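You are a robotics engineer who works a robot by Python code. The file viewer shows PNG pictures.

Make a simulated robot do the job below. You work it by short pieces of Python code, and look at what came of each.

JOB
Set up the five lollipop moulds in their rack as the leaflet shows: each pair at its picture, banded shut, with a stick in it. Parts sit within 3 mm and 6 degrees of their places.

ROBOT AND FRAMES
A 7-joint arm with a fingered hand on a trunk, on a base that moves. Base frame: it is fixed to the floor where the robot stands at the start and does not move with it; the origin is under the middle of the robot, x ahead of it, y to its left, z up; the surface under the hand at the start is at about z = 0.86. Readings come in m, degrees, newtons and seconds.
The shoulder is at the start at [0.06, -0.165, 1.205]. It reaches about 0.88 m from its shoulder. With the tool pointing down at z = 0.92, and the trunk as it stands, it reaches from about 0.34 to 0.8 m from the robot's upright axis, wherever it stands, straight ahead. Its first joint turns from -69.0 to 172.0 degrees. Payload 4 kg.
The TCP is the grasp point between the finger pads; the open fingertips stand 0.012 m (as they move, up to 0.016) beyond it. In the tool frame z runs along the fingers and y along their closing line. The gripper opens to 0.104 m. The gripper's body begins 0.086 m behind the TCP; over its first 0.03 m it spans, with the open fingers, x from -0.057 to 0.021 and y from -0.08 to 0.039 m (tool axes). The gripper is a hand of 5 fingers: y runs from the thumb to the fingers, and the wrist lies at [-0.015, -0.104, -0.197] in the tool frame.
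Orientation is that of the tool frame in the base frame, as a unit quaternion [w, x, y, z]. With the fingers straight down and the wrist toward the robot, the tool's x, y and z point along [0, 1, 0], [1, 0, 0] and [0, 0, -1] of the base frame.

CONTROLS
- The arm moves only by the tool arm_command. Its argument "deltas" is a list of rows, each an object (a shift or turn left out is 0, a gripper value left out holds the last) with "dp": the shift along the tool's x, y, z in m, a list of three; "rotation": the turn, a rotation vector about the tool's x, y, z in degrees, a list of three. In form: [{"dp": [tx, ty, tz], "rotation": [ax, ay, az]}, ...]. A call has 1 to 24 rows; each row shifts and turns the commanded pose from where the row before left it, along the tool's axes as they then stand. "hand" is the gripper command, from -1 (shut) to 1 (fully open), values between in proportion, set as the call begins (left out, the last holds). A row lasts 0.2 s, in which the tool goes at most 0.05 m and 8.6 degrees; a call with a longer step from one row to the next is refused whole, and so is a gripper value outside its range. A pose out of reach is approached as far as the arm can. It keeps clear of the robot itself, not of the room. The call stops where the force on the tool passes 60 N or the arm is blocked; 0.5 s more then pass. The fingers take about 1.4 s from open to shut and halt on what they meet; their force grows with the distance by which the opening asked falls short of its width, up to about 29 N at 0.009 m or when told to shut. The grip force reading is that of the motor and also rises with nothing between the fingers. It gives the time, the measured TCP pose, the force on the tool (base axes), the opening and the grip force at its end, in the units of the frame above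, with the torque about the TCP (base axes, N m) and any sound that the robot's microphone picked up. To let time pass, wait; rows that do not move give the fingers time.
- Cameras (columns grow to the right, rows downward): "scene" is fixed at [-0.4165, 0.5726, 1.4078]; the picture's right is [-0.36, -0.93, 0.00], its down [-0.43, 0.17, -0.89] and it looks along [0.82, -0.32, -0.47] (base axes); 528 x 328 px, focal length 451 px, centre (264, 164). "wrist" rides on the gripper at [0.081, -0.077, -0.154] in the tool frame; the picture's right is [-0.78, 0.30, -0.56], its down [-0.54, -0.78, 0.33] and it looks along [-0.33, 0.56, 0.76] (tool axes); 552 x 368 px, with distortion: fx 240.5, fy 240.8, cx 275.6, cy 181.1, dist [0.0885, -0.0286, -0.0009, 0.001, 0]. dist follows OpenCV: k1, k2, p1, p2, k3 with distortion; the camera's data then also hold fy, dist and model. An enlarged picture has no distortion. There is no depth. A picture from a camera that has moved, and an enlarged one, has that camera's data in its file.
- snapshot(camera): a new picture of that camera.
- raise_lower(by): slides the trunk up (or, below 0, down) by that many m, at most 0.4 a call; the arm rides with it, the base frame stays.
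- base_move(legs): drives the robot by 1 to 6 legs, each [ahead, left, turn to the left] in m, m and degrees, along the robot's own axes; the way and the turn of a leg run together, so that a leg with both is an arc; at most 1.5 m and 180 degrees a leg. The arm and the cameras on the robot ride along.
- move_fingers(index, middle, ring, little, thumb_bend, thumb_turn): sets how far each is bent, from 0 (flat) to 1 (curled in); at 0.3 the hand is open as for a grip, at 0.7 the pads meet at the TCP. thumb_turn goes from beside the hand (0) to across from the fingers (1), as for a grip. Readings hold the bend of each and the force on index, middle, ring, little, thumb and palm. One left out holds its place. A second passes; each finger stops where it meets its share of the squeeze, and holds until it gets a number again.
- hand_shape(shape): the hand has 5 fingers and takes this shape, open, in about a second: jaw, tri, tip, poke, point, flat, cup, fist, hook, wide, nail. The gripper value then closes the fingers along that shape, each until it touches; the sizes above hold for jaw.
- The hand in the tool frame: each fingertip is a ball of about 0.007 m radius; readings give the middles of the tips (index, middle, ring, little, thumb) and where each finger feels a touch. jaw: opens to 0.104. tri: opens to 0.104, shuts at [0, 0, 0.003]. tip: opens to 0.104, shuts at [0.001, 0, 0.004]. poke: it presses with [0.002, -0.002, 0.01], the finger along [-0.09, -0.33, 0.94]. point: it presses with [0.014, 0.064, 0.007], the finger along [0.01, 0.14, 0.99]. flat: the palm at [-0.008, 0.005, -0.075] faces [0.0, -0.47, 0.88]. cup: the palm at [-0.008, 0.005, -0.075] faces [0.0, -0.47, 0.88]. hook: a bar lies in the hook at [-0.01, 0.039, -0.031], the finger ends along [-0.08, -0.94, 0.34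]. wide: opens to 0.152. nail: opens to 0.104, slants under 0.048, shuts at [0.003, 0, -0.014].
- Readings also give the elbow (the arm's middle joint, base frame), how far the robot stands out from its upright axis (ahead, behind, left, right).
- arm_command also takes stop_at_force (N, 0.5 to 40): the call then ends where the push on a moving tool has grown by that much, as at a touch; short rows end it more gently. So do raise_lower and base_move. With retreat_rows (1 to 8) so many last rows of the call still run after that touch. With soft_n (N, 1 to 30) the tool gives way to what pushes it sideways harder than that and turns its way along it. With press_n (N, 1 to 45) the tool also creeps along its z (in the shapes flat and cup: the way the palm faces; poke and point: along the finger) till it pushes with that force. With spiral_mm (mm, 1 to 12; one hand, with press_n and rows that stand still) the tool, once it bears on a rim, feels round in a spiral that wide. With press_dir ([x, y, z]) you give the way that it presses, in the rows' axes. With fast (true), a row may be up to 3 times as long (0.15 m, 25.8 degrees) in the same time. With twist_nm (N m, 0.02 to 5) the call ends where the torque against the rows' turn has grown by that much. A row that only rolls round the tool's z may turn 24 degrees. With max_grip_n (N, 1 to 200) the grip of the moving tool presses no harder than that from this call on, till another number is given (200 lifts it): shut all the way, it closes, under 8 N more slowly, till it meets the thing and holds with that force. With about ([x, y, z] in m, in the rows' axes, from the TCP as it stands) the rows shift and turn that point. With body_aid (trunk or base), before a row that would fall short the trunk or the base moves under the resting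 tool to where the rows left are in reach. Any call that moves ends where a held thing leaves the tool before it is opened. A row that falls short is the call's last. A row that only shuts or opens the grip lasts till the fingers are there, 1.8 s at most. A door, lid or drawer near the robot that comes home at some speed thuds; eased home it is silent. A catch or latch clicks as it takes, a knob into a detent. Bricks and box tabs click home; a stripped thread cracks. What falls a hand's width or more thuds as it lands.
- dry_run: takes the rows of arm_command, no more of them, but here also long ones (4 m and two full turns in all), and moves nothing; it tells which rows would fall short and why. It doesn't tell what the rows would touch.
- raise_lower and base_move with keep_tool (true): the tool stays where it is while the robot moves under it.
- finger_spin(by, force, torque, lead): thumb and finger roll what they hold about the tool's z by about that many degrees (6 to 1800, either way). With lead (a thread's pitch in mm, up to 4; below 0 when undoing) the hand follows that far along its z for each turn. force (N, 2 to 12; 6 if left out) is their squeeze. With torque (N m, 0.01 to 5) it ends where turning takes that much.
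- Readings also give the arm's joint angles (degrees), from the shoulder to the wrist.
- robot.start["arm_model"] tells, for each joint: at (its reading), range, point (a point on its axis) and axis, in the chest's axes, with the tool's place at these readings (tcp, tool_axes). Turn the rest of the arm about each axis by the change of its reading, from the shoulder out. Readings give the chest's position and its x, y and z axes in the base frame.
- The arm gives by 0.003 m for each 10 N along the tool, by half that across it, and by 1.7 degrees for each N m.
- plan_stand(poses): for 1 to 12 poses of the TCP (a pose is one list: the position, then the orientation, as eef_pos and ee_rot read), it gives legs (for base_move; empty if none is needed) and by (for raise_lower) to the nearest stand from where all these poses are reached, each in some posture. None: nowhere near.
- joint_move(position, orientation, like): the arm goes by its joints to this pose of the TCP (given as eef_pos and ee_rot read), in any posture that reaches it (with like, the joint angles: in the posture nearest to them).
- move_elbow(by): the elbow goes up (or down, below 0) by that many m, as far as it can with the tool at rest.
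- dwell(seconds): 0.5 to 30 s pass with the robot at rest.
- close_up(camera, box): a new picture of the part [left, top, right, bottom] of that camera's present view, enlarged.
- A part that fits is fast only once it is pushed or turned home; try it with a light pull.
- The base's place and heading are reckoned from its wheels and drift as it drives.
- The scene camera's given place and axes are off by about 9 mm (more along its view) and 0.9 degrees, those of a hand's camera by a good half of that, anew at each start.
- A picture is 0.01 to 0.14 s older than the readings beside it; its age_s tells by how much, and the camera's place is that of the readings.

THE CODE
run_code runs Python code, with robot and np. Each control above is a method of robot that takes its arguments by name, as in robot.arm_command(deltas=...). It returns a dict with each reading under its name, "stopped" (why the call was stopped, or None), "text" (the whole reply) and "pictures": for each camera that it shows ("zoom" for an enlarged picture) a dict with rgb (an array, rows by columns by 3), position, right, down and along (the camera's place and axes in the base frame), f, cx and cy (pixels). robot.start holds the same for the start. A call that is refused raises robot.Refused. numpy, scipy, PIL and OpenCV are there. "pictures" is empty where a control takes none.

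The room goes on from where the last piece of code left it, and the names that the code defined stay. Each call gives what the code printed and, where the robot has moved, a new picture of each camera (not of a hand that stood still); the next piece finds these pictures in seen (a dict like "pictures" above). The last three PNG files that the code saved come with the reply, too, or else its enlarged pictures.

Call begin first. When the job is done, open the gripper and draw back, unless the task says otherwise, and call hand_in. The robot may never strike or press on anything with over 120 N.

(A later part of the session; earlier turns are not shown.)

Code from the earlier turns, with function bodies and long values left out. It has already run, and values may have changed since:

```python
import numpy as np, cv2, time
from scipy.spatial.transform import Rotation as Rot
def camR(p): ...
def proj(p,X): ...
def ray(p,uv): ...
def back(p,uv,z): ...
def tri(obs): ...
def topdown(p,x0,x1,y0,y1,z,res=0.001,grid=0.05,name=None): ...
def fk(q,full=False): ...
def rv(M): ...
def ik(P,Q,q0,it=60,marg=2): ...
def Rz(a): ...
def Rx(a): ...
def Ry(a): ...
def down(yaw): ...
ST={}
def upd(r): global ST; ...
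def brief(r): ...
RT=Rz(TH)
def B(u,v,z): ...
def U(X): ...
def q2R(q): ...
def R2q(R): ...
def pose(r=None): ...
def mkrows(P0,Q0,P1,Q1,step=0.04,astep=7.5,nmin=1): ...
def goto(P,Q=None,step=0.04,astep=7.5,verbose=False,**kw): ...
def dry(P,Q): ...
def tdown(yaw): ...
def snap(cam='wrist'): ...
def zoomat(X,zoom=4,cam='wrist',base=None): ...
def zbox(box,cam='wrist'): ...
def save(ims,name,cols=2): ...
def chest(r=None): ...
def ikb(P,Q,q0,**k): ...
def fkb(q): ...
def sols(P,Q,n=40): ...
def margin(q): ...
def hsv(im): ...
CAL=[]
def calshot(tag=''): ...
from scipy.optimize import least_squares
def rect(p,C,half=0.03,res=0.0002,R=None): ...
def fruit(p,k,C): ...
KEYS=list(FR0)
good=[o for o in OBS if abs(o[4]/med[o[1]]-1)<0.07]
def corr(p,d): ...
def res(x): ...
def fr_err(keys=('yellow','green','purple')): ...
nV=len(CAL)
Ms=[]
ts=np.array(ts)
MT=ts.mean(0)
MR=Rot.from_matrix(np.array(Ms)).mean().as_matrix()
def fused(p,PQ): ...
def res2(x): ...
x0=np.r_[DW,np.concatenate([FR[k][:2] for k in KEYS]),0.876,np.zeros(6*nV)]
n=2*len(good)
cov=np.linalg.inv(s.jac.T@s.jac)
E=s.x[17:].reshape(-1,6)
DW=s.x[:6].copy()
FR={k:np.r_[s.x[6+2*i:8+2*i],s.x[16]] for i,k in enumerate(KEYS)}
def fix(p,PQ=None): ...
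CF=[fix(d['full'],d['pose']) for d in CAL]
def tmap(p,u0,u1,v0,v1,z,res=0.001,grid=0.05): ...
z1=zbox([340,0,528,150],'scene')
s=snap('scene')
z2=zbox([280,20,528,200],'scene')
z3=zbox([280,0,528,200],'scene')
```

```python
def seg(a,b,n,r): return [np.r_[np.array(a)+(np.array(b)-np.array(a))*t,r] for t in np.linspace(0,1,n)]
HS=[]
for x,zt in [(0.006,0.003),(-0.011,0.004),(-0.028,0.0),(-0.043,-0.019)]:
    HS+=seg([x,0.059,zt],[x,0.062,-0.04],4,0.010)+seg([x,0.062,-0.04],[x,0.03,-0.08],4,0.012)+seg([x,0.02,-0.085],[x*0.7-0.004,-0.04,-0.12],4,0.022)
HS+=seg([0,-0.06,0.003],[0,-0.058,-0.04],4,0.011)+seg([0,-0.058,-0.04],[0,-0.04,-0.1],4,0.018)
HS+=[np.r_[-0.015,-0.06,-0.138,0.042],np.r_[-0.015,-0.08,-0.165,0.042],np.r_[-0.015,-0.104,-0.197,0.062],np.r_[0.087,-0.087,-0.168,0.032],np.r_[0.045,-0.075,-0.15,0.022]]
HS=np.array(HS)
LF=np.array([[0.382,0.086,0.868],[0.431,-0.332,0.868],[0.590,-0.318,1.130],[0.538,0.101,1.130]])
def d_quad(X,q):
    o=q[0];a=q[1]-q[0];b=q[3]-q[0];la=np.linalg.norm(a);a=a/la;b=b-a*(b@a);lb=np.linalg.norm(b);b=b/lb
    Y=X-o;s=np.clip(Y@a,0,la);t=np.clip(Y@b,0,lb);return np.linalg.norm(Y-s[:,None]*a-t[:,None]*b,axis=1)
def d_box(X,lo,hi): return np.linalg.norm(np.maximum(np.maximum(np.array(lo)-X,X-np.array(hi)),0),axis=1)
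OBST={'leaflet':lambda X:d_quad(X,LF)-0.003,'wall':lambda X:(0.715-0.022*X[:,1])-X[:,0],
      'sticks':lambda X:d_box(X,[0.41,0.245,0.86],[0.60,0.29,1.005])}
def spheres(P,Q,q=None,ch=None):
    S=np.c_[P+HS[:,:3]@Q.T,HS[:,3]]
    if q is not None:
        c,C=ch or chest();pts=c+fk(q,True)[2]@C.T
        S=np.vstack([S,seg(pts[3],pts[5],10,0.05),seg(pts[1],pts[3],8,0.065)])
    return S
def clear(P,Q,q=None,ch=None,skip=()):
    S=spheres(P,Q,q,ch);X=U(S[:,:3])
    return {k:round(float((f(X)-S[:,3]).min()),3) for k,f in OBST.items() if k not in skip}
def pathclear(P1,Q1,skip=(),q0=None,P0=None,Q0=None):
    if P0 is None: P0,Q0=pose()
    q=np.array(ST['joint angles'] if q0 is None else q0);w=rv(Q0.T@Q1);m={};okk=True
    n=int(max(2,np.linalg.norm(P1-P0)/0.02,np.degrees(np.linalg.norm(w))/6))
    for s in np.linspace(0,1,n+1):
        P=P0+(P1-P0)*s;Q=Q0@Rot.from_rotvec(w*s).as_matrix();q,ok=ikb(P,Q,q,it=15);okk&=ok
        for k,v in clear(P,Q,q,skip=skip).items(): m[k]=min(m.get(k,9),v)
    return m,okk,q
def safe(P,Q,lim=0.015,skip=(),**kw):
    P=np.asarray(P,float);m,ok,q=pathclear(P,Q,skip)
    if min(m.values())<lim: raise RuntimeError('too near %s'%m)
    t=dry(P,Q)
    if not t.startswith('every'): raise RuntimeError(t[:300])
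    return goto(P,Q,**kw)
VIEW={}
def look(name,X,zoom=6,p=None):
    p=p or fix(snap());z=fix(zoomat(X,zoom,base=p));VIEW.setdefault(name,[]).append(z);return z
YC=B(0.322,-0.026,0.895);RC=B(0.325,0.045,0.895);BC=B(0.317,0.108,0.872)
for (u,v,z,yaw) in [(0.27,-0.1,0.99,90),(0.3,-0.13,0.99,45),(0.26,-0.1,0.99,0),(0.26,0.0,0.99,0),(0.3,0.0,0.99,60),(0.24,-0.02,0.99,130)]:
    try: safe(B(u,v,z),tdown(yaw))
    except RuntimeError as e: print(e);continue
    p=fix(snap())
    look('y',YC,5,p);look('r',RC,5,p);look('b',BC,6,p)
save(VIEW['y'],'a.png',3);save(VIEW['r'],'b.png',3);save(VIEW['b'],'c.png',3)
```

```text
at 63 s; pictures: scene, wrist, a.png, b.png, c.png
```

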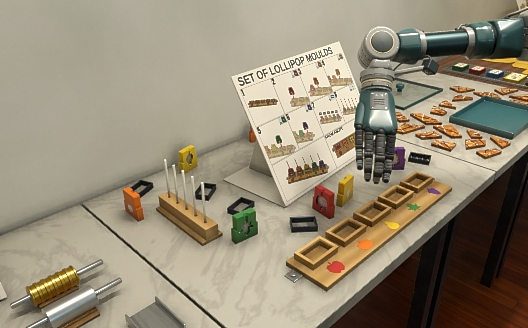

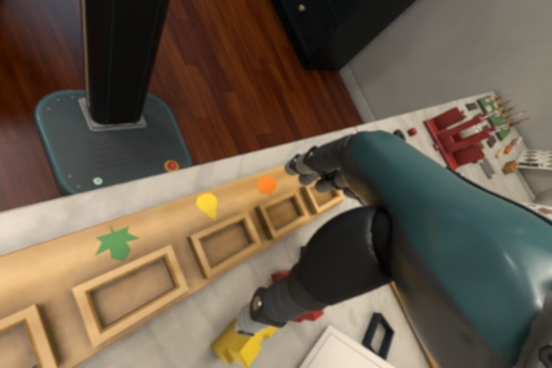

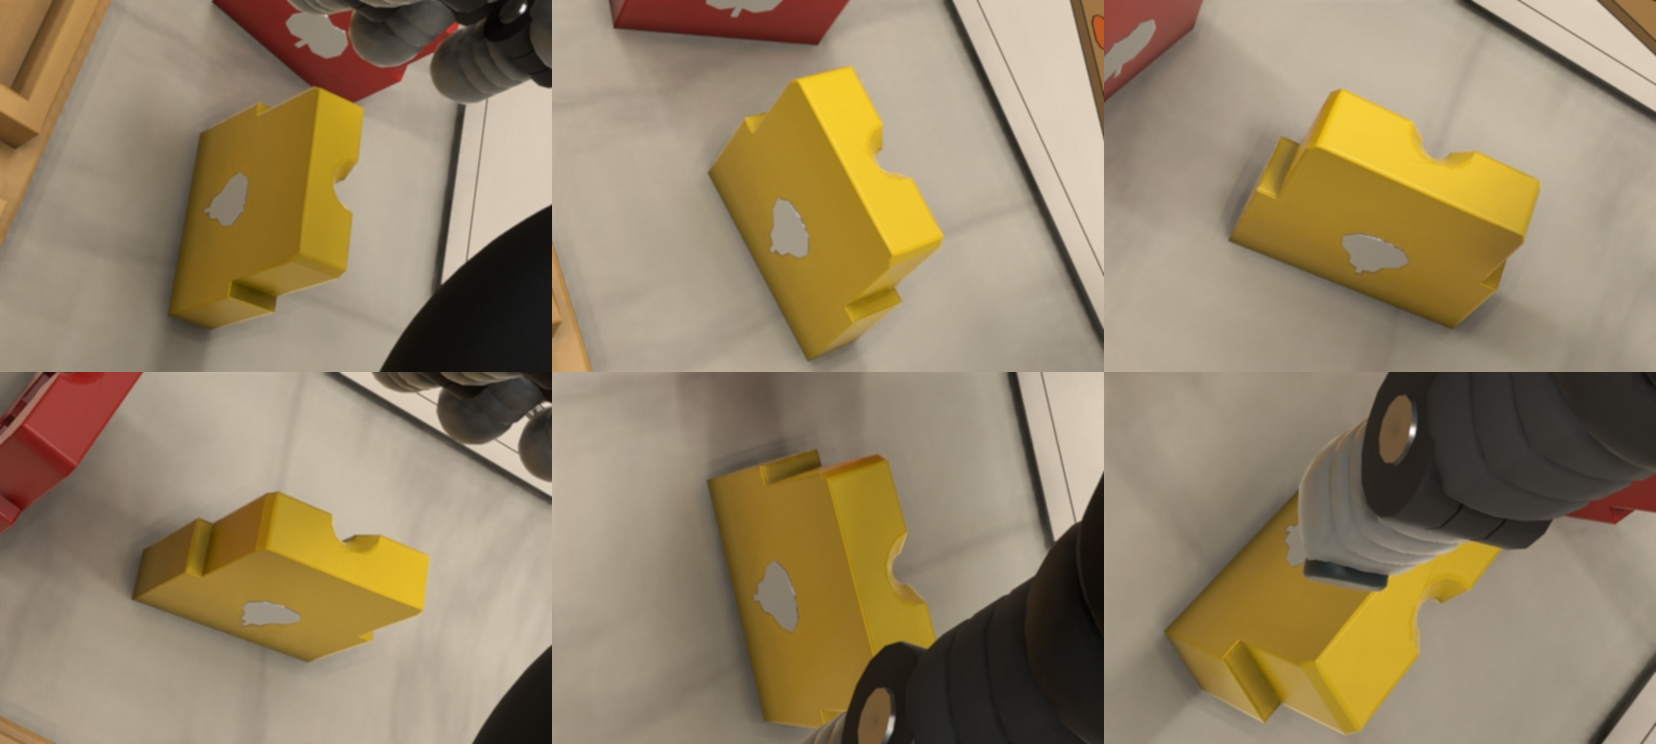

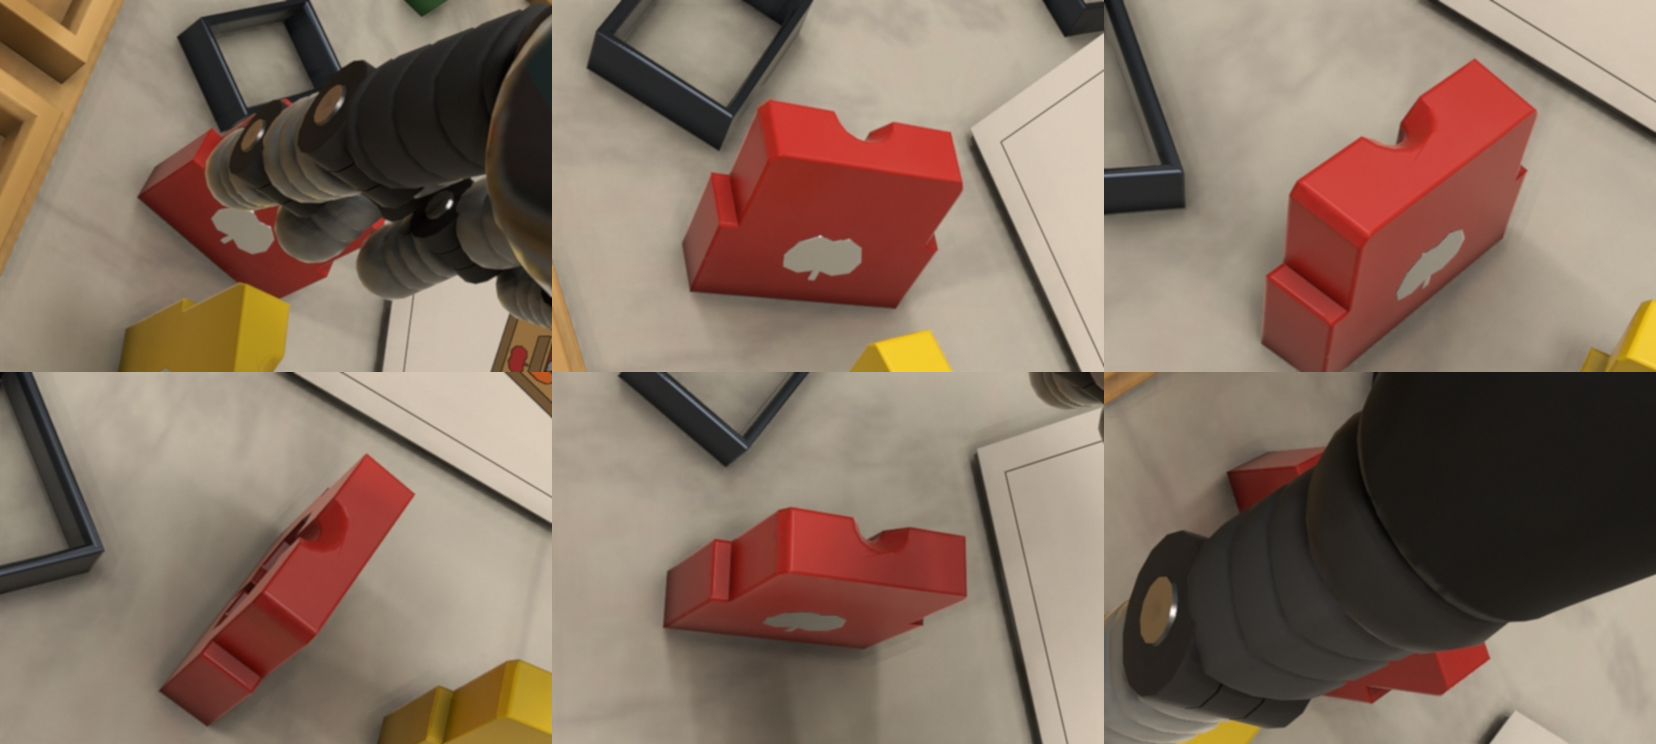

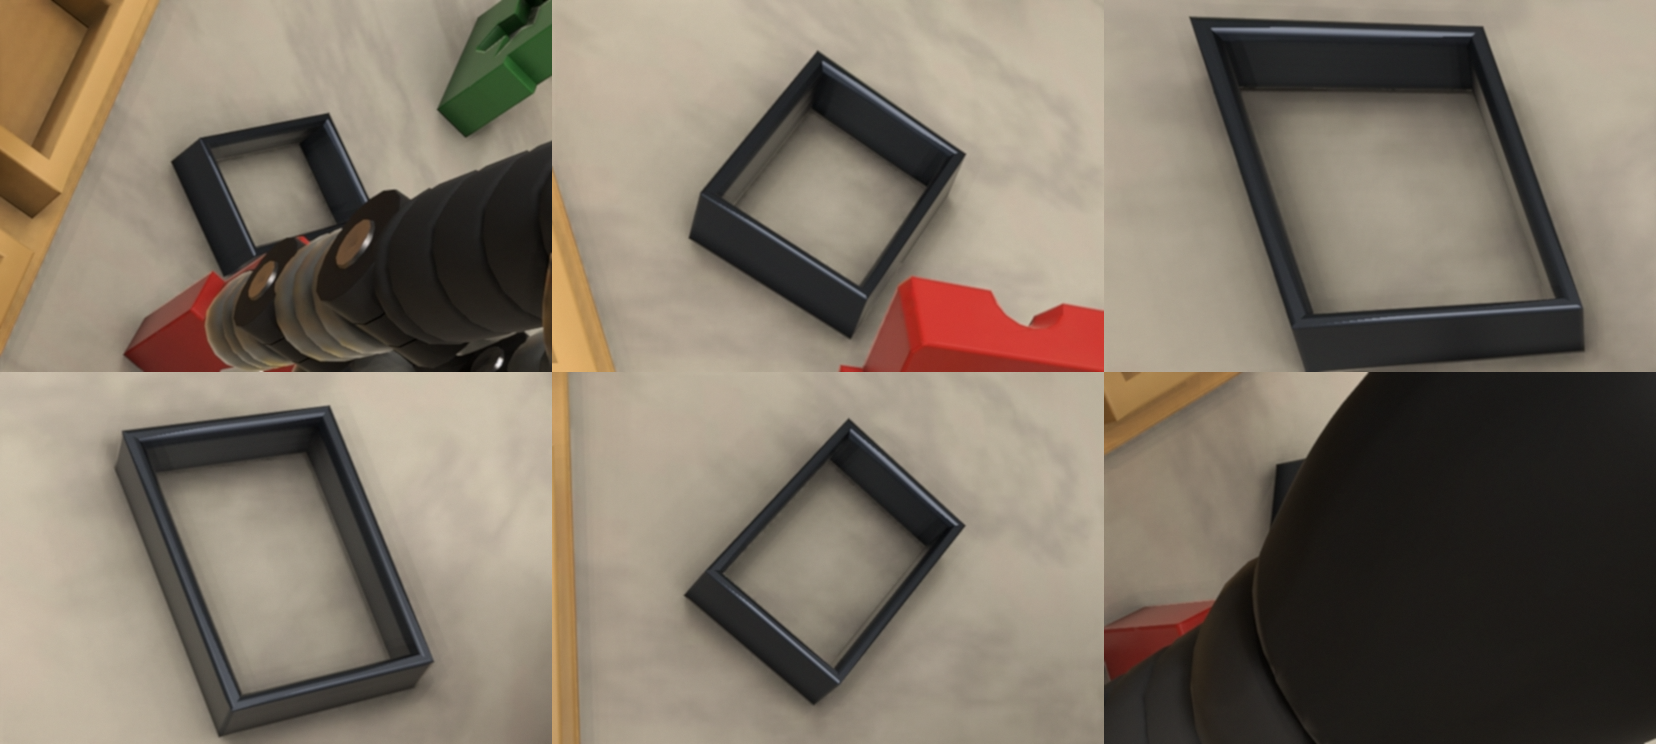

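```python
Y=VIEW['y']
pts={'BL':[(0,(200,133)),(1,(157,172)),(2,(125,240)),(3,(132,227)),(4,(156,108))],
'BR':[(0,(169,314)),(1,(256,360)),(2,(349,328)),(3,(309,289)),(4,(213,349)),(5,(61,259))],
'TIL':[(0,(363,106)),(1,(299,67)),(2,(237,89)),(3,(279,119))],'TIR':[(0,(346,268)),(1,(390,235)),(2,(436,182)),(3,(429,183))],
'TOL':[(0,(316,88)),(1,(246,81)),(2,(214,148)),(3,(267,178))],
'SL':[(0,(257,104)),(1,(193,119)),(2,(153,190)),(3,(187,201))]}
for k,ob in pts.items():
    X,e=tri([(Y[i],uv) for i,uv in ob]);print(k,U(X)*1000,np.round(np.array(e)*1000,1))
Y=VIEW['b']
pts={'T1':[(0,(329,113)),(1,(266,51)),(2,(85,17)),(3,(123,59))],'T2':[(1,(414,153)),(2,(378,27)),(3,(330,33)),(4,(413,153))],
'T3':[(1,(314,297)),(2,(477,306)),(3,(433,289)),(4,(288,311))],'B4':[(0,(171,162)),(1,(137,238)),(3,(219,364)),(4,(132,223))]}
for k,ob in pts.items():
    X,e=tri([(Y[i],uv) for i,uv in ob]);print(k,U(X)*1000,np.round(np.array(e)*1000,1))
```

```text
BL [308.3921  -5.5887 863.7196] [0.1 0.5 0.9 0.5 1.2]
BR [318.1858 -58.3573 864.2299] [0.6 0.3 1.4 0.2 1.3 0.8]
TIL [322.3471  -8.6491 921.6594] [0.5 0.5 0.7 0.3]
TIR [330.2349 -50.7049 921.8175] [0.5 0.4 1.3 0.6]
TOL [308.7292 -11.489  920.96  ] [0.3 0.8 0.6 0.3]
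SL [307.9796  -6.1868 893.0919] [0.2 0.5 0.4 0.4]
T1 [321.3968 138.8772 877.7149] [0.3 0.4 1.  1.1]
T2 [348.2257 117.0224 877.5993] [0.5 1.5 0.8 1.5]
T3 [314.3559  76.6226 877.9758] [0.4 0.9 0.8 1.1]
B4 [287.5934  99.0542 863.6425] [0.3 0.5 0.8 0.8]
at 63 s; pictures: none, as the robot has not moved
```

```python
from scipy.spatial import ConvexHull
# model: dict(edges=[(a,b,w)], solids=[vertex arrays]) in the part's own frame (mm -> m)
def boxv(x0,x1,y0,y1,z0,z1): return np.array([[x,y,z] for x in(x0,x1) for y in(y0,y1) for z in(z0,z1)])
def half_model(d):
    W1,W2,T,H1,H,c=np.array(d)/1000   # x across the width, +y is the cavity side, z up from the foot
    prof=[(-W1/2,0),(-W1/2,H1),(-W2/2,H1),(-W2/2,H-c),(-W2/2+c,H),(W2/2-c,H),(W2/2,H-c),(W2/2,H1),(W1/2,H1),(W1/2,0)]
    E=[]
    for s in(-1,1):
        for i in range(10):
            a=prof[i];b=prof[(i+1)%10]
            if i==4 and s==1:
                E+=[([a[0],T/2,H],[-0.009,T/2,H]),([0.009,T/2,H],[b[0],T/2,H])]
            else: E.append(([a[0],s*T/2,a[1]],[b[0],s*T/2,b[1]]))
    for i,a in enumerate(prof):
        if i not in(2,7): E.append(([a[0],-T/2,a[1]],[a[0],T/2,a[1]]))
    up=np.array([[x,y,z] for x,z in [(-W2/2,0.001)]+prof[3:7]+[(W2/2,0.001)] for y in(-T/2,T/2)])
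    return dict(E=np.array(E),S=[boxv(-W1/2,W1/2,-T/2,T/2,0,H1),up])
def ring(a,b,z): 
    c=[[-a,-b,z],[a,-b,z],[a,b,z],[-a,b,z]];return [(c[i],c[(i+1)%4]) for i in range(4)]
def band_model(d):
    L,W,H,l,w=np.array(d)/1000;a,b,ai,bi=L/2,W/2,l/2,w/2
    E=ring(a,b,0)+ring(a,b,H)+ring(ai,bi,0)+ring(ai,bi,H)+[([x,y,0],[x,y,H]) for x in(-a,a) for y in(-b,b)]
    return dict(E=np.array(E),S=[boxv(-a,a,bi,b,0,H),boxv(-a,a,-b,-bi,0,H),boxv(ai,a,-b,b,0,H),boxv(-a,-ai,-b,b,0,H)])
def hits(eq,O,X,t1=1.0,eps=2e-5):
    # does the segment O->O+t1*(X-O) pass through the convex solid
    D=X-O;den=D@eq[:,:3].T;num=-(eq[:,:3]@O+eq[:,3]+eps)
    with np.errstate(divide='ignore',invalid='ignore'): t=num/den
    lo=np.where(den<0,t,-np.inf).max(1);hi=np.where(den>0,t,np.inf).min(1)
    return np.maximum(lo,0)<np.minimum(hi,t1)
def samples(M,R,t,p,sp=0.0008,sil=True,occ=()):
    E=M['E'];ie=[];ss=[]
    for i,(a,b) in enumerate(E):
        L=np.linalg.norm(b-a);n=int((L-0.0012)/sp)
        if n>0: ie+=[i]*n;ss+=list((0.0006+(np.arange(n)+0.5)*(L-0.0012)/n)/L)
    ie=np.array(ie);ss=np.array(ss);X=E[ie,0]+(E[ie,1]-E[ie,0])*ss[:,None]
    O=R.T@(p['position']-t);eqs=[np.unique(ConvexHull(s).equations.round(9),axis=0) for s in M['S']]
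    vis=np.ones(len(X),bool)
    for eq in eqs: vis&=~hits(eq,O,X)
    for s in occ: vis&=~hits(np.unique(ConvexHull((s-t)@R).equations.round(9),axis=0),O,X)
    N=np.cross(E[ie,1]-E[ie,0],X-O);N/=np.linalg.norm(N,axis=1)[:,None]
    side=np.zeros(len(X))
    for sg in(-1,1):
        h=np.zeros(len(X),bool)
        for eq in eqs: h|=hits(eq,O,X+sg*0.0003*N,5.0)
        side+=sg*h
    if sil: vis&=side!=0
    N=N*np.where(side==0,1,-side)[:,None]   # outward
    Xw=X@R.T+t;uv=proj(p,Xw);n2=proj(p,Xw+1e-4*N@R.T)-uv
    tg=proj(p,Xw+1e-3*(E[ie,1]-E[ie,0])@R.T)-uv;tg/=np.linalg.norm(tg,axis=1)[:,None]+1e-12
    n2=n2-tg*(n2*tg).sum(1)[:,None];n2/=np.linalg.norm(n2,axis=1)[:,None]+1e-12
    H,W=p['rgb'].shape[:2];vis&=(uv[:,0]>4)&(uv[:,0]<W-5)&(uv[:,1]>4)&(uv[:,1]<H-5)
    return ie[vis],ss[vis],uv[vis],n2[vis],side[vis]!=0
def search(img,uv,n,r,signed,thr):
    o=np.arange(-r-1,r+1.01,0.5);pts=(uv[:,None]+o[None,:,None]*n[:,None]).astype(np.float32)
    pr=cv2.remap(img,pts[...,0],pts[...,1],cv2.INTER_LINEAR,borderMode=cv2.BORDER_REPLICATE)
    g=pr[:,:-2]-pr[:,2:];o=o[1:-1]
    g=g if signed else (np.linalg.norm(g,axis=2) if g.ndim==3 else np.abs(g))
    pk=np.zeros_like(g,bool);pk[:,1:-1]=(g[:,1:-1]>=g[:,:-2])&(g[:,1:-1]>g[:,2:])
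    sc=np.where(pk,g,0)*np.exp(-0.5*(o/(0.8*r))**2);k=np.clip(sc.argmax(1),1,len(o)-2);I=np.arange(len(k))
    a,b,c=g[I,k-1],g[I,k],g[I,k+1];off=o[k]+0.5*np.clip(0.5*(a-c)/(a-2*b+c-1e-9),-1,1)
    return off,(b>thr)&(sc[I,k]>0)
HUE={'red':0,'orange':11,'yellow':24,'green':60,'purple':138}
def memb(p,kind):
    f=cv2.GaussianBlur(p['rgb'].astype(np.float32),(0,0),0.8)
    if kind is None: return f
    if kind=='dark': return -f.mean(2)
    R_,G_,B_=f[...,0],f[...,1],f[...,2];s=f.sum(2)+30
    m={'red':(R_-G_)/s,'orange':(R_-0.6*G_-0.4*B_)/s,'yellow':(0.3*R_+0.7*G_-B_)/s,'green':(G_-R_)/s*1.5,'purple':(B_-G_)/s*1.8}[kind]
    return (m*400).astype(np.float32)
def efit(views,build,x0,sig,kind=None,radii=(14,7,4,3),sil=True,vnoise=0.0,thr=6,occ=(),mask=None,xp=None):
    # build(x)->(model,R,t); sig: prior sigma of each parameter
    x0=np.array(x0,float);sig=np.array(sig,float);n=len(x0);nv=len(views);xp=x0 if xp is None else np.array(xp,float)
    y=np.r_[(x0-xp)/sig,np.zeros(3*nv if vnoise else 0)];imgs=[memb(p,kind) for p in views]
    def vw(y,j):
        if not vnoise: return views[j]
        q=dict(views[j]);q['position']=q['position']+y[n+3*j:n+3*j+3]*vnoise;return q
    for r in radii:
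        M,R,t=build(xp+y[:n]*sig);ob=[]
        for j in range(nv):
            p=vw(y,j);ie,ss,uv,nn,isil=samples(M,R,t,p,sil=sil,occ=occ)
            if len(ie)==0: ob.append(None);continue
            off,ok=search(imgs[j],uv,nn,r,kind is not None and sil,thr);tgt=uv+off[:,None]*nn
            if mask is not None: ok&=mask(views[j],tgt,nn)
            ob.append((ie[ok],ss[ok],tgt[ok],nn[ok],len(ok)))
        def pix(y):
            M,R,t=build(xp+y[:n]*sig);E=M['E'];o=[]
            for j,b in enumerate(ob):
                if b is None: continue
                X=(E[b[0],0]+(E[b[0],1]-E[b[0],0])*b[1][:,None])@R.T+t
                o.append(((proj(vw(y,j),X)-b[2])*b[3]).sum(1))
            return np.concatenate(o)
        c=max(0.8,r/3.5)
        for it in range(8):
            e=pix(y);J=np.stack([(pix(y+1e-3*d)-e)/1e-3 for d in np.eye(len(y))],1);w=1/(1+(e/c)**2)/(c*c*5)
            Hh=J.T@(J*w[:,None])+np.eye(len(y));dy=-np.linalg.solve(Hh,J.T@(w*e)+y);y=y+dy
            if np.abs(dy).max()<1e-3:break
    e=pix(y);x=xp+y[:n]*sig;sd=np.sqrt(np.diag(np.linalg.inv(Hh)))[:n]*sig
    M,R,t=build(x);ims=[]
    for j in range(nv):
        p=vw(y,j);im=p['rgb'].copy();uv=samples(M,R,t,p,sp=0.0012,sil=False,occ=occ)[2]
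        for a in uv: cv2.circle(im,(int(round(a[0]*8)),int(round(a[1]*8))),8,(0,255,255),-1,cv2.LINE_AA,3)
        ims.append(im)
    tot=sum(b[4] for b in ob if b is not None)
    return dict(x=x,sd=sd,inl=float((np.abs(e)<1.5).sum()/tot),med=float(np.median(np.abs(e))),ims=ims,R=R,t=t,dv=y[n:].reshape(-1,3)*vnoise)
def onT(x): return RT@Rz(x[3]),B(x[0]/1000,x[1]/1000,x[2]/1000)   # u,v,z in mm, yaw of the part's x from u
fy=efit(VIEW['y'][:4],lambda x:(half_model(x[4:]),*onT(x)),[320,-30.7,863.8,-79.5,54,46.5,14,29.5,58,2],[3,3,3,3,2,2,2,2,2,1],'yellow',vnoise=0.0005)
print(fy['x'],fy['sd'],fy['inl'],fy['med'],fy['dv']*1000,sep='\n')
fb=efit(VIEW['b'][1:5],lambda x:(band_model(x[4:]),*onT(x)),[317.9,107.7,863.8,50,53,34.6,14,47.5,29],[3,3,3,3,2,2,2,2,2],'dark',vnoise=0.0005)
print(fb['x'],fb['sd'],fb['inl'],fb['med'],fb['dv']*1000,sep='\n')
save(fy['ims'],'a.png');save(fb['ims'],'b.png')
```

```text
[319.7647 -30.9785 863.8186 -79.1168  53.5391  45.522   13.374   29.7936  57.8614   2.1341]
[0.4085 0.2651 0.7322 0.0915 0.152  0.1494 0.1104 0.2565 0.2524 0.2256]
0.904716073147257
0.25042882061859456
[[-0.2615 -0.3428 -0.1266]
 [-0.2959 -0.0833 -0.3886]
 [ 0.5405  0.6993  0.2458]
 [ 0.02   -0.2636  0.2689]]
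[318.0467 108.045  863.8443  50.1335  53.1289  35.1524  13.2722  48.5975  29.8687]
[0.4912 0.4869 0.9441 0.051  0.2038 0.1229 0.142  0.1915 0.1128]
0.7607326846021751
0.47978615944712116
[[-0.2809  0.1261 -0.336 ]
 [-1.0618  0.377   0.2569]
 [ 0.6691  0.3932  0.3607]
 [ 0.6733 -0.9066 -0.2829]]
at 63 s; pictures: a.png, b.png
```

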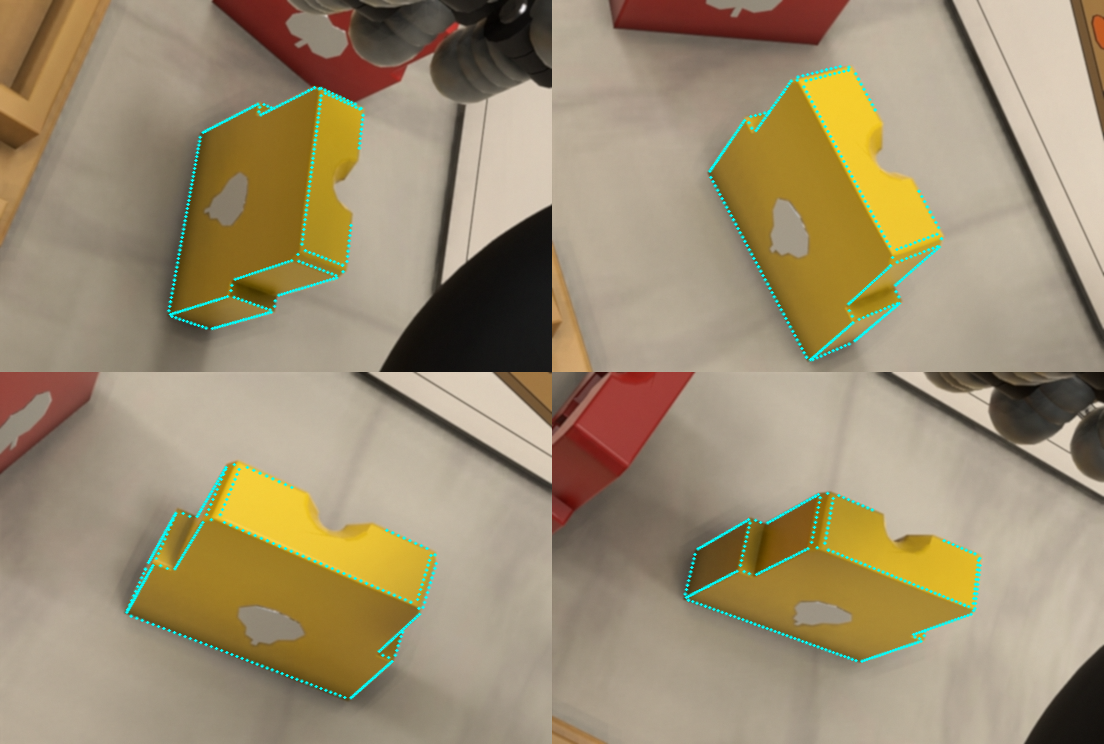

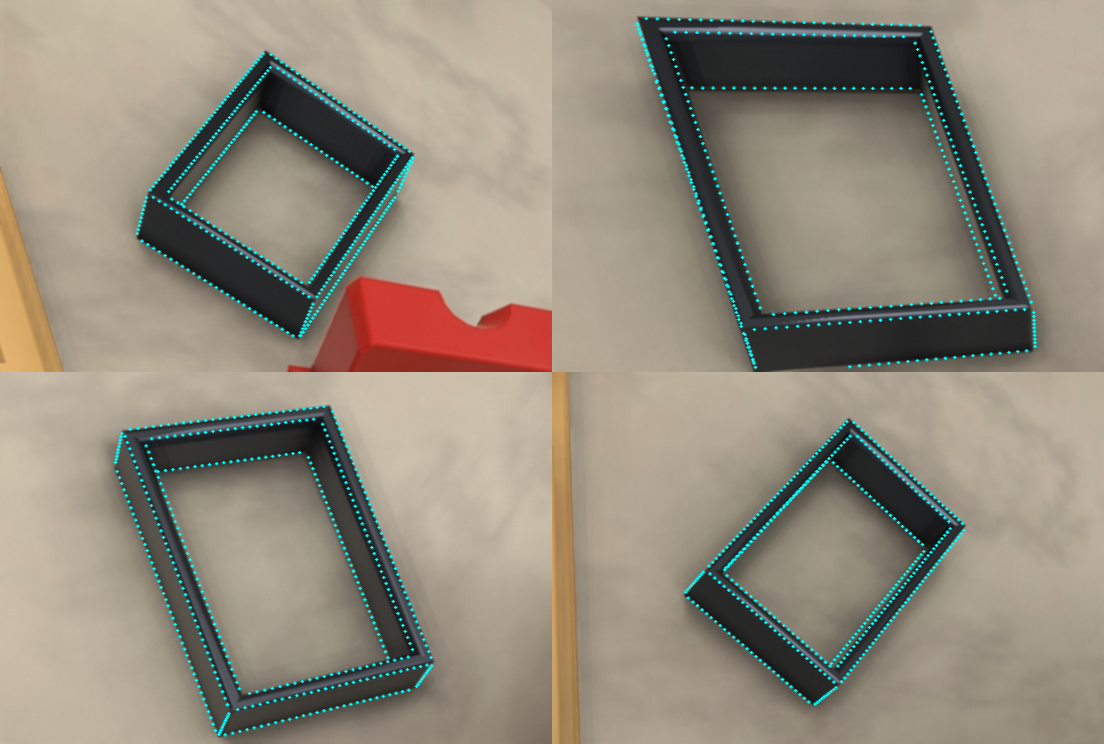

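```python
PC={k:B(*(U(FR[k])+[0.045,0,0.008])) for k in KEYS}
for (u,v,z,yaw) in [(0.25,0.05,0.99,90),(0.25,0.12,0.99,90),(0.27,0.05,0.99,45),(0.25,0.08,0.99,0),(0.22,0.1,0.99,120)]:
    try: safe(B(u,v,z),tdown(yaw))
    except RuntimeError as e: print(e);continue
    p=fix(snap())
    look('p0',PC['red'],4,p);look('p1',PC['orange'],4,p)
save(VIEW['p0'],'a.png',3);save(VIEW['p1'],'b.png',3)
```

```text
at 73 s; pictures: scene, wrist, a.png, b.png
```

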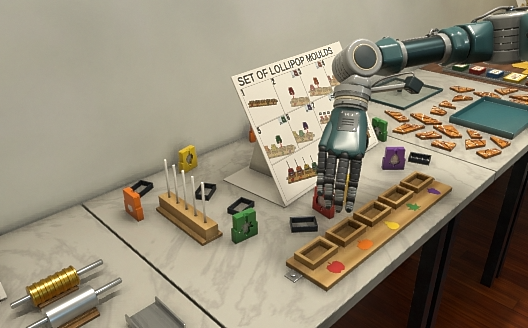

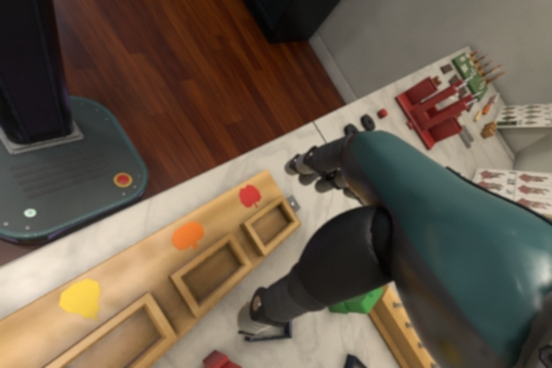

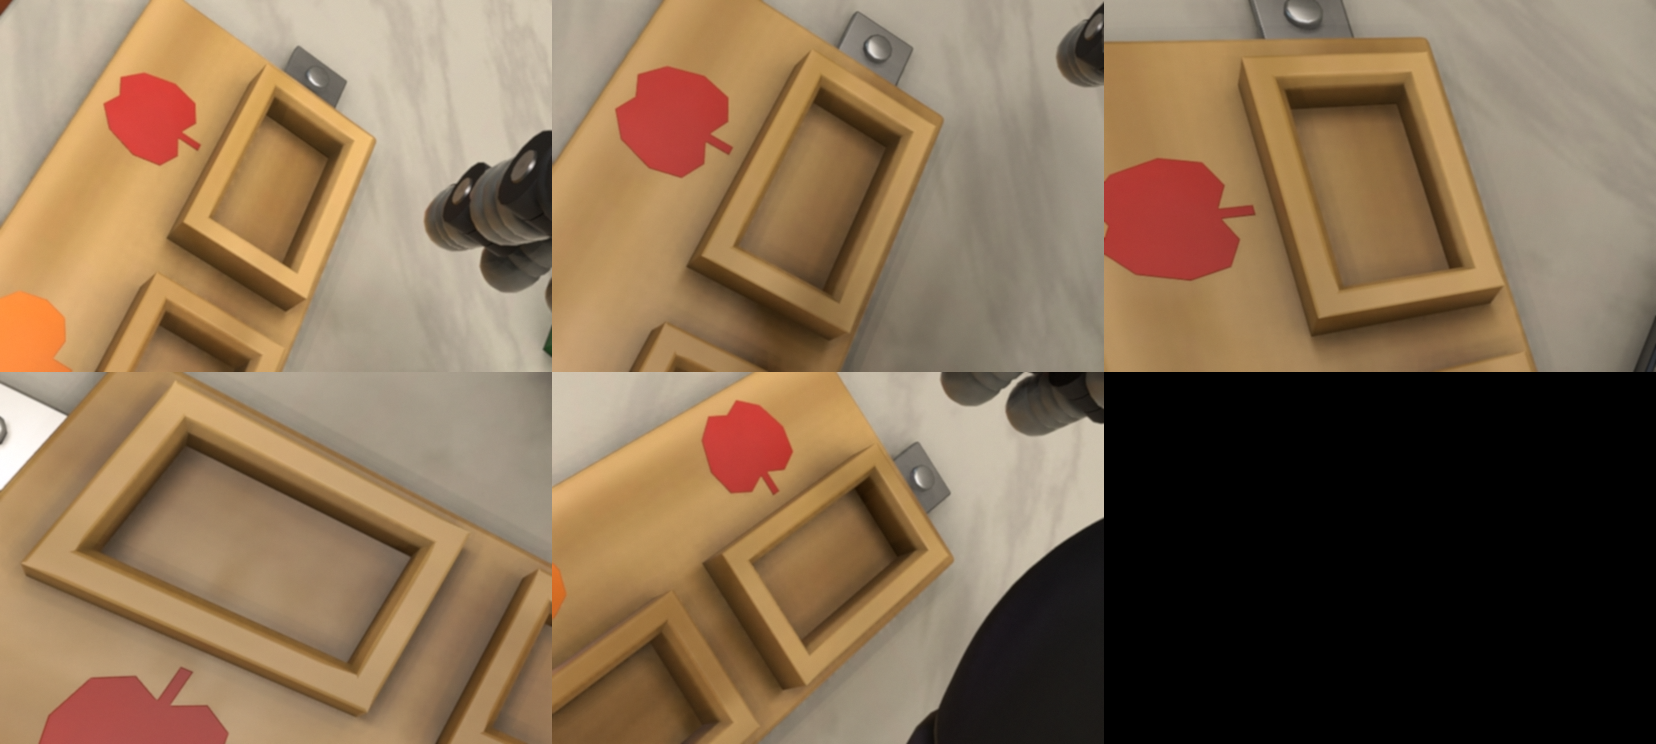

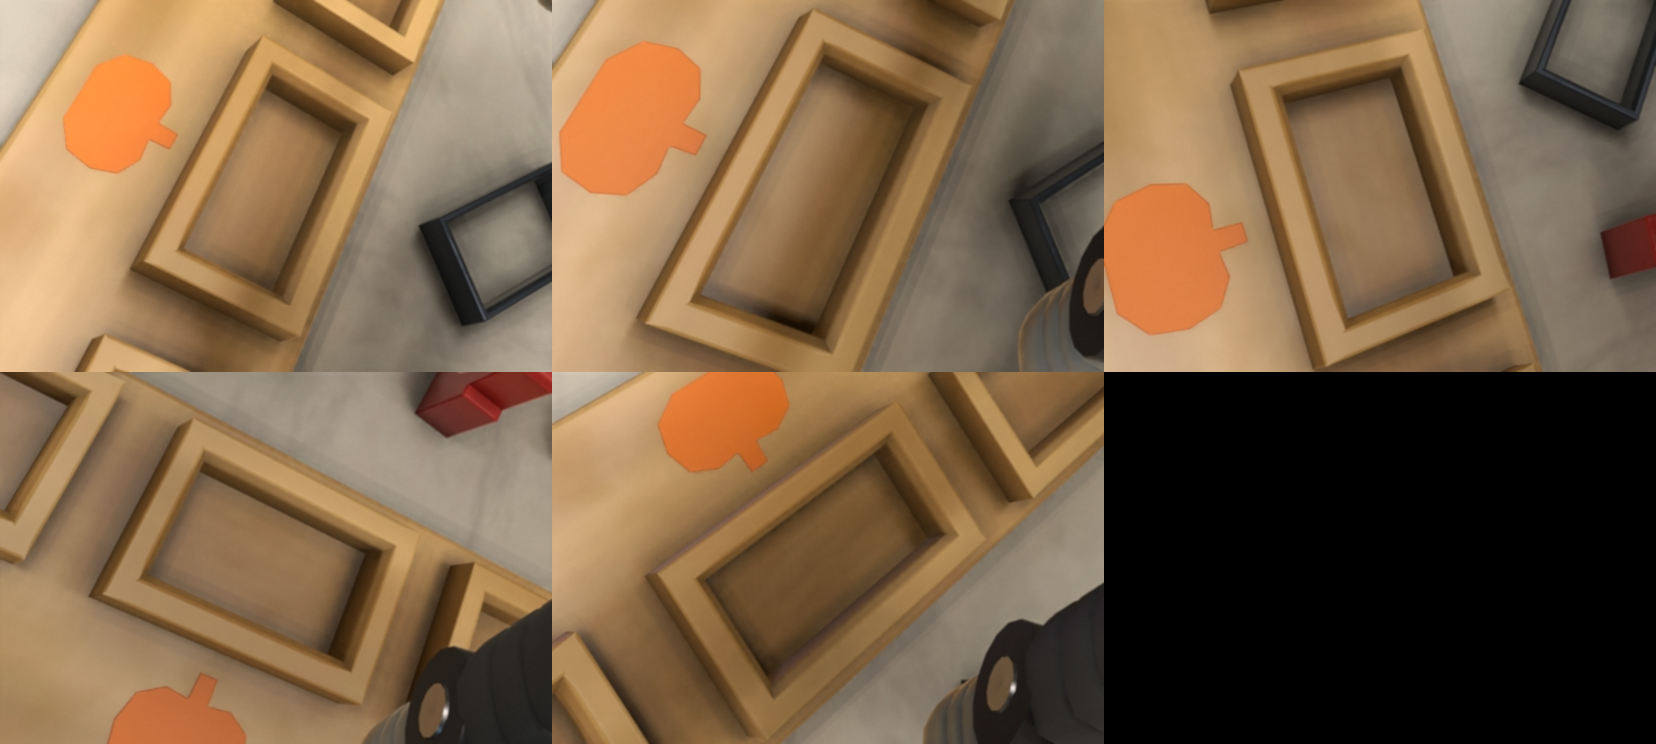

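```python
Y=VIEW['p0']
pts={'outer top NR':[(183,228),(153,254),(214,318),(372,332),(173,182)],'in top NR':[(208,217),(181,246),(234,291),(356,303),(197,188)],
'in top FL':[(349,141),(361,132),(308,73),(186,44),(377,176)],'floor FL':[(329,160),(333,146),(292,104),(189,73),(345,185)],'outer bot NR':[(168,238),(136,265),(210,335),(360,344),(152,191)]}
for k,ob in pts.items():
    X,e=tri([(Y[i],uv) for i,uv in enumerate(ob)]);print(k,U(X)*1000,np.round(np.array(e)*1000,1))
```

```text
outer top NR [209.7319 133.7833 887.7694] [0.9 0.9 0.7 1.7 1.5]
in top NR [214.673  139.6315 888.9523] [0.5 1.4 0.3 0.8 0.7]
in top FL [246.4508 198.733  889.5907] [1.9 1.1 0.8 1.5 1.5]
floor FL [244.902  196.5643 876.2694] [0.2 1.4 0.1 1.4 0.7]
outer bot NR [209.021  133.1583 876.8583] [0.3 1.3 0.3 0.8 0.6]
at 73 s; pictures: none, as the robot has not moved
```

```python
d=U(FR['purple']-FR['red'])
POLY={}
for k in KEYS:
    acc=[]
    for i,kk,z,uv,a in good:
        if kk!=k: continue
        q=fix(z,CAL[i]['pose']);c=fruit(q,k,FR[k])[0]
        im,X=rect(q,c,0.025,0.0001);f=im.astype(np.float32)
        ci=np.median(f[230:270,230:270].reshape(-1,3),0);co=np.median(f[20:60,20:60].reshape(-1,3),0) if False else np.median(np.r_[f[200:300,:30].reshape(-1,3),f[200:300,-30:].reshape(-1,3)],0)
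        dd=ci-co*(ci@co)/(co@co);acc.append(np.clip((f@dd)/(ci@dd),0,1))
    m=(np.median(acc,0)>0.5).astype(np.uint8)
    c=max(cv2.findContours(m,cv2.RETR_EXTERNAL,cv2.CHAIN_APPROX_NONE)[0],key=len)
    pp=cv2.approxPolyDP(c,2.5,True)[:,0].astype(float)
    POLY[k]=np.c_[0.025-pp[:,1]*1e-4,0.025-pp[:,0]*1e-4]   # (u,v) about the centroid
    print(k,len(pp))
# rack frame: origin on the floor of the middle pocket, x along u, y along v (turned by the rack's yaw)
def pocket_model(d,cy=0.0):
    L,W,H,lt,wt,l,w,c=np.array(d)/1000
    o=np.array([0,cy,0])
    E=ring(W/2,L/2,0)+ring(W/2,L/2,H)+ring(wt/2,lt/2,H)+ring(w/2,l/2,H-c)+ring(w/2,l/2,0)
    S=[]
    for s in(-1,1):
        S.append(np.array([[s*x,y,z] for x,z in[(w/2,0),(w/2,H-c),(wt/2,H),(W/2,H),(W/2,0)] for y in(-L/2,L/2)])+o)
        S.append(np.array([[x,s*y,z] for y,z in[(l/2,0),(l/2,H-c),(lt/2,H),(L/2,H),(L/2,0)] for x in(-W/2,W/2)])+o)
    return np.array(E)+o,S
YAW0=1.3
FOFF={k:(Rz(-YAW0)@(U(FR[k])-U(FR['yellow'])))[:2] for k in KEYS};print(FOFF)
def rack_model(d,off,idx=range(5),pock=True):
    E=[];S=[]
    for i in idx:
        k=KEYS[i];pp=POLY[k]@Rz(-YAW0)[:2,:2].T+FOFF[k]+np.array(off)/1000;pp=np.c_[pp,np.full(len(pp),0.0002)]
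        E.append(np.stack([pp,np.roll(pp,-1,0)],1))
        e,s=pocket_model(d,(2-i)*0.09);S+=s
        if pock: E.append(e)
    return dict(E=np.concatenate(E),S=S)
x0=np.r_[U(FR['yellow'])*1000+[47,1,0],YAW0,-47,0, 72,44,12,60,33,56,29,2]
x0[2]=875.7
vv=VIEW['p0']+VIEW['p1']
f=efit(vv,lambda x:(rack_model(x[6:],x[4:6],[0,1]),RT@Rz(YAW0),B(*((U(FR['yellow'])*1000*[1,1,0]+[0,0,x[2]]-Rz(YAW0)@[x[4],x[5],0])/1000))),x0,[1e-3,1e-3,1,1e-3,3,3,2,2,1,2,2,2,2,1],None,radii=(10,6,4,3,2),sil=False,vnoise=0.0006,thr=3)
print(f['x'],f['sd'],f['inl'],f['med'],f['dv']*1000,sep='\n');save(f['ims'][:6],'a.png',3)
```

```text
red 22
orange 18
yellow 17
green 87
purple 153
{'red': array([0.003 , 0.1798]), 'orange': array([0.0033, 0.0899]), 'yellow': array([0., 0.]), 'green': array([ 0.0043, -0.0899]), 'purple': array([ 0.0035, -0.1798])}
[233.8381 -10.6811 875.6261   1.3    -47.6101   0.3977  70.9352  45.1416  13.7389  58.9403  33.2757  55.3084  29.4912   2.5185]
[0.001  0.001  0.202  0.001  0.0317 0.0324 0.0303 0.0263 0.0493 0.0399 0.0318 0.0337 0.0267 0.0467]
0.9026887538499958
0.4003297592000735
[[ 0.5204 -1.0129  0.7055]
 [-0.0386  1.4569 -0.283 ]
 [-0.3232 -0.0077 -0.6279]
 [-0.716  -1.1985  0.6788]
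 [ 0.1607  0.1359 -1.5067]
 [ 0.5999 -1.0498  0.8943]
 [ 0.1415  1.3054  0.3434]
 [ 0.2526 -0.041  -0.0364]
 [ 0.4317 -0.8432  0.3389]
 [ 0.3412 -0.2644 -0.4801]]
at 73 s; pictures: a.png
```

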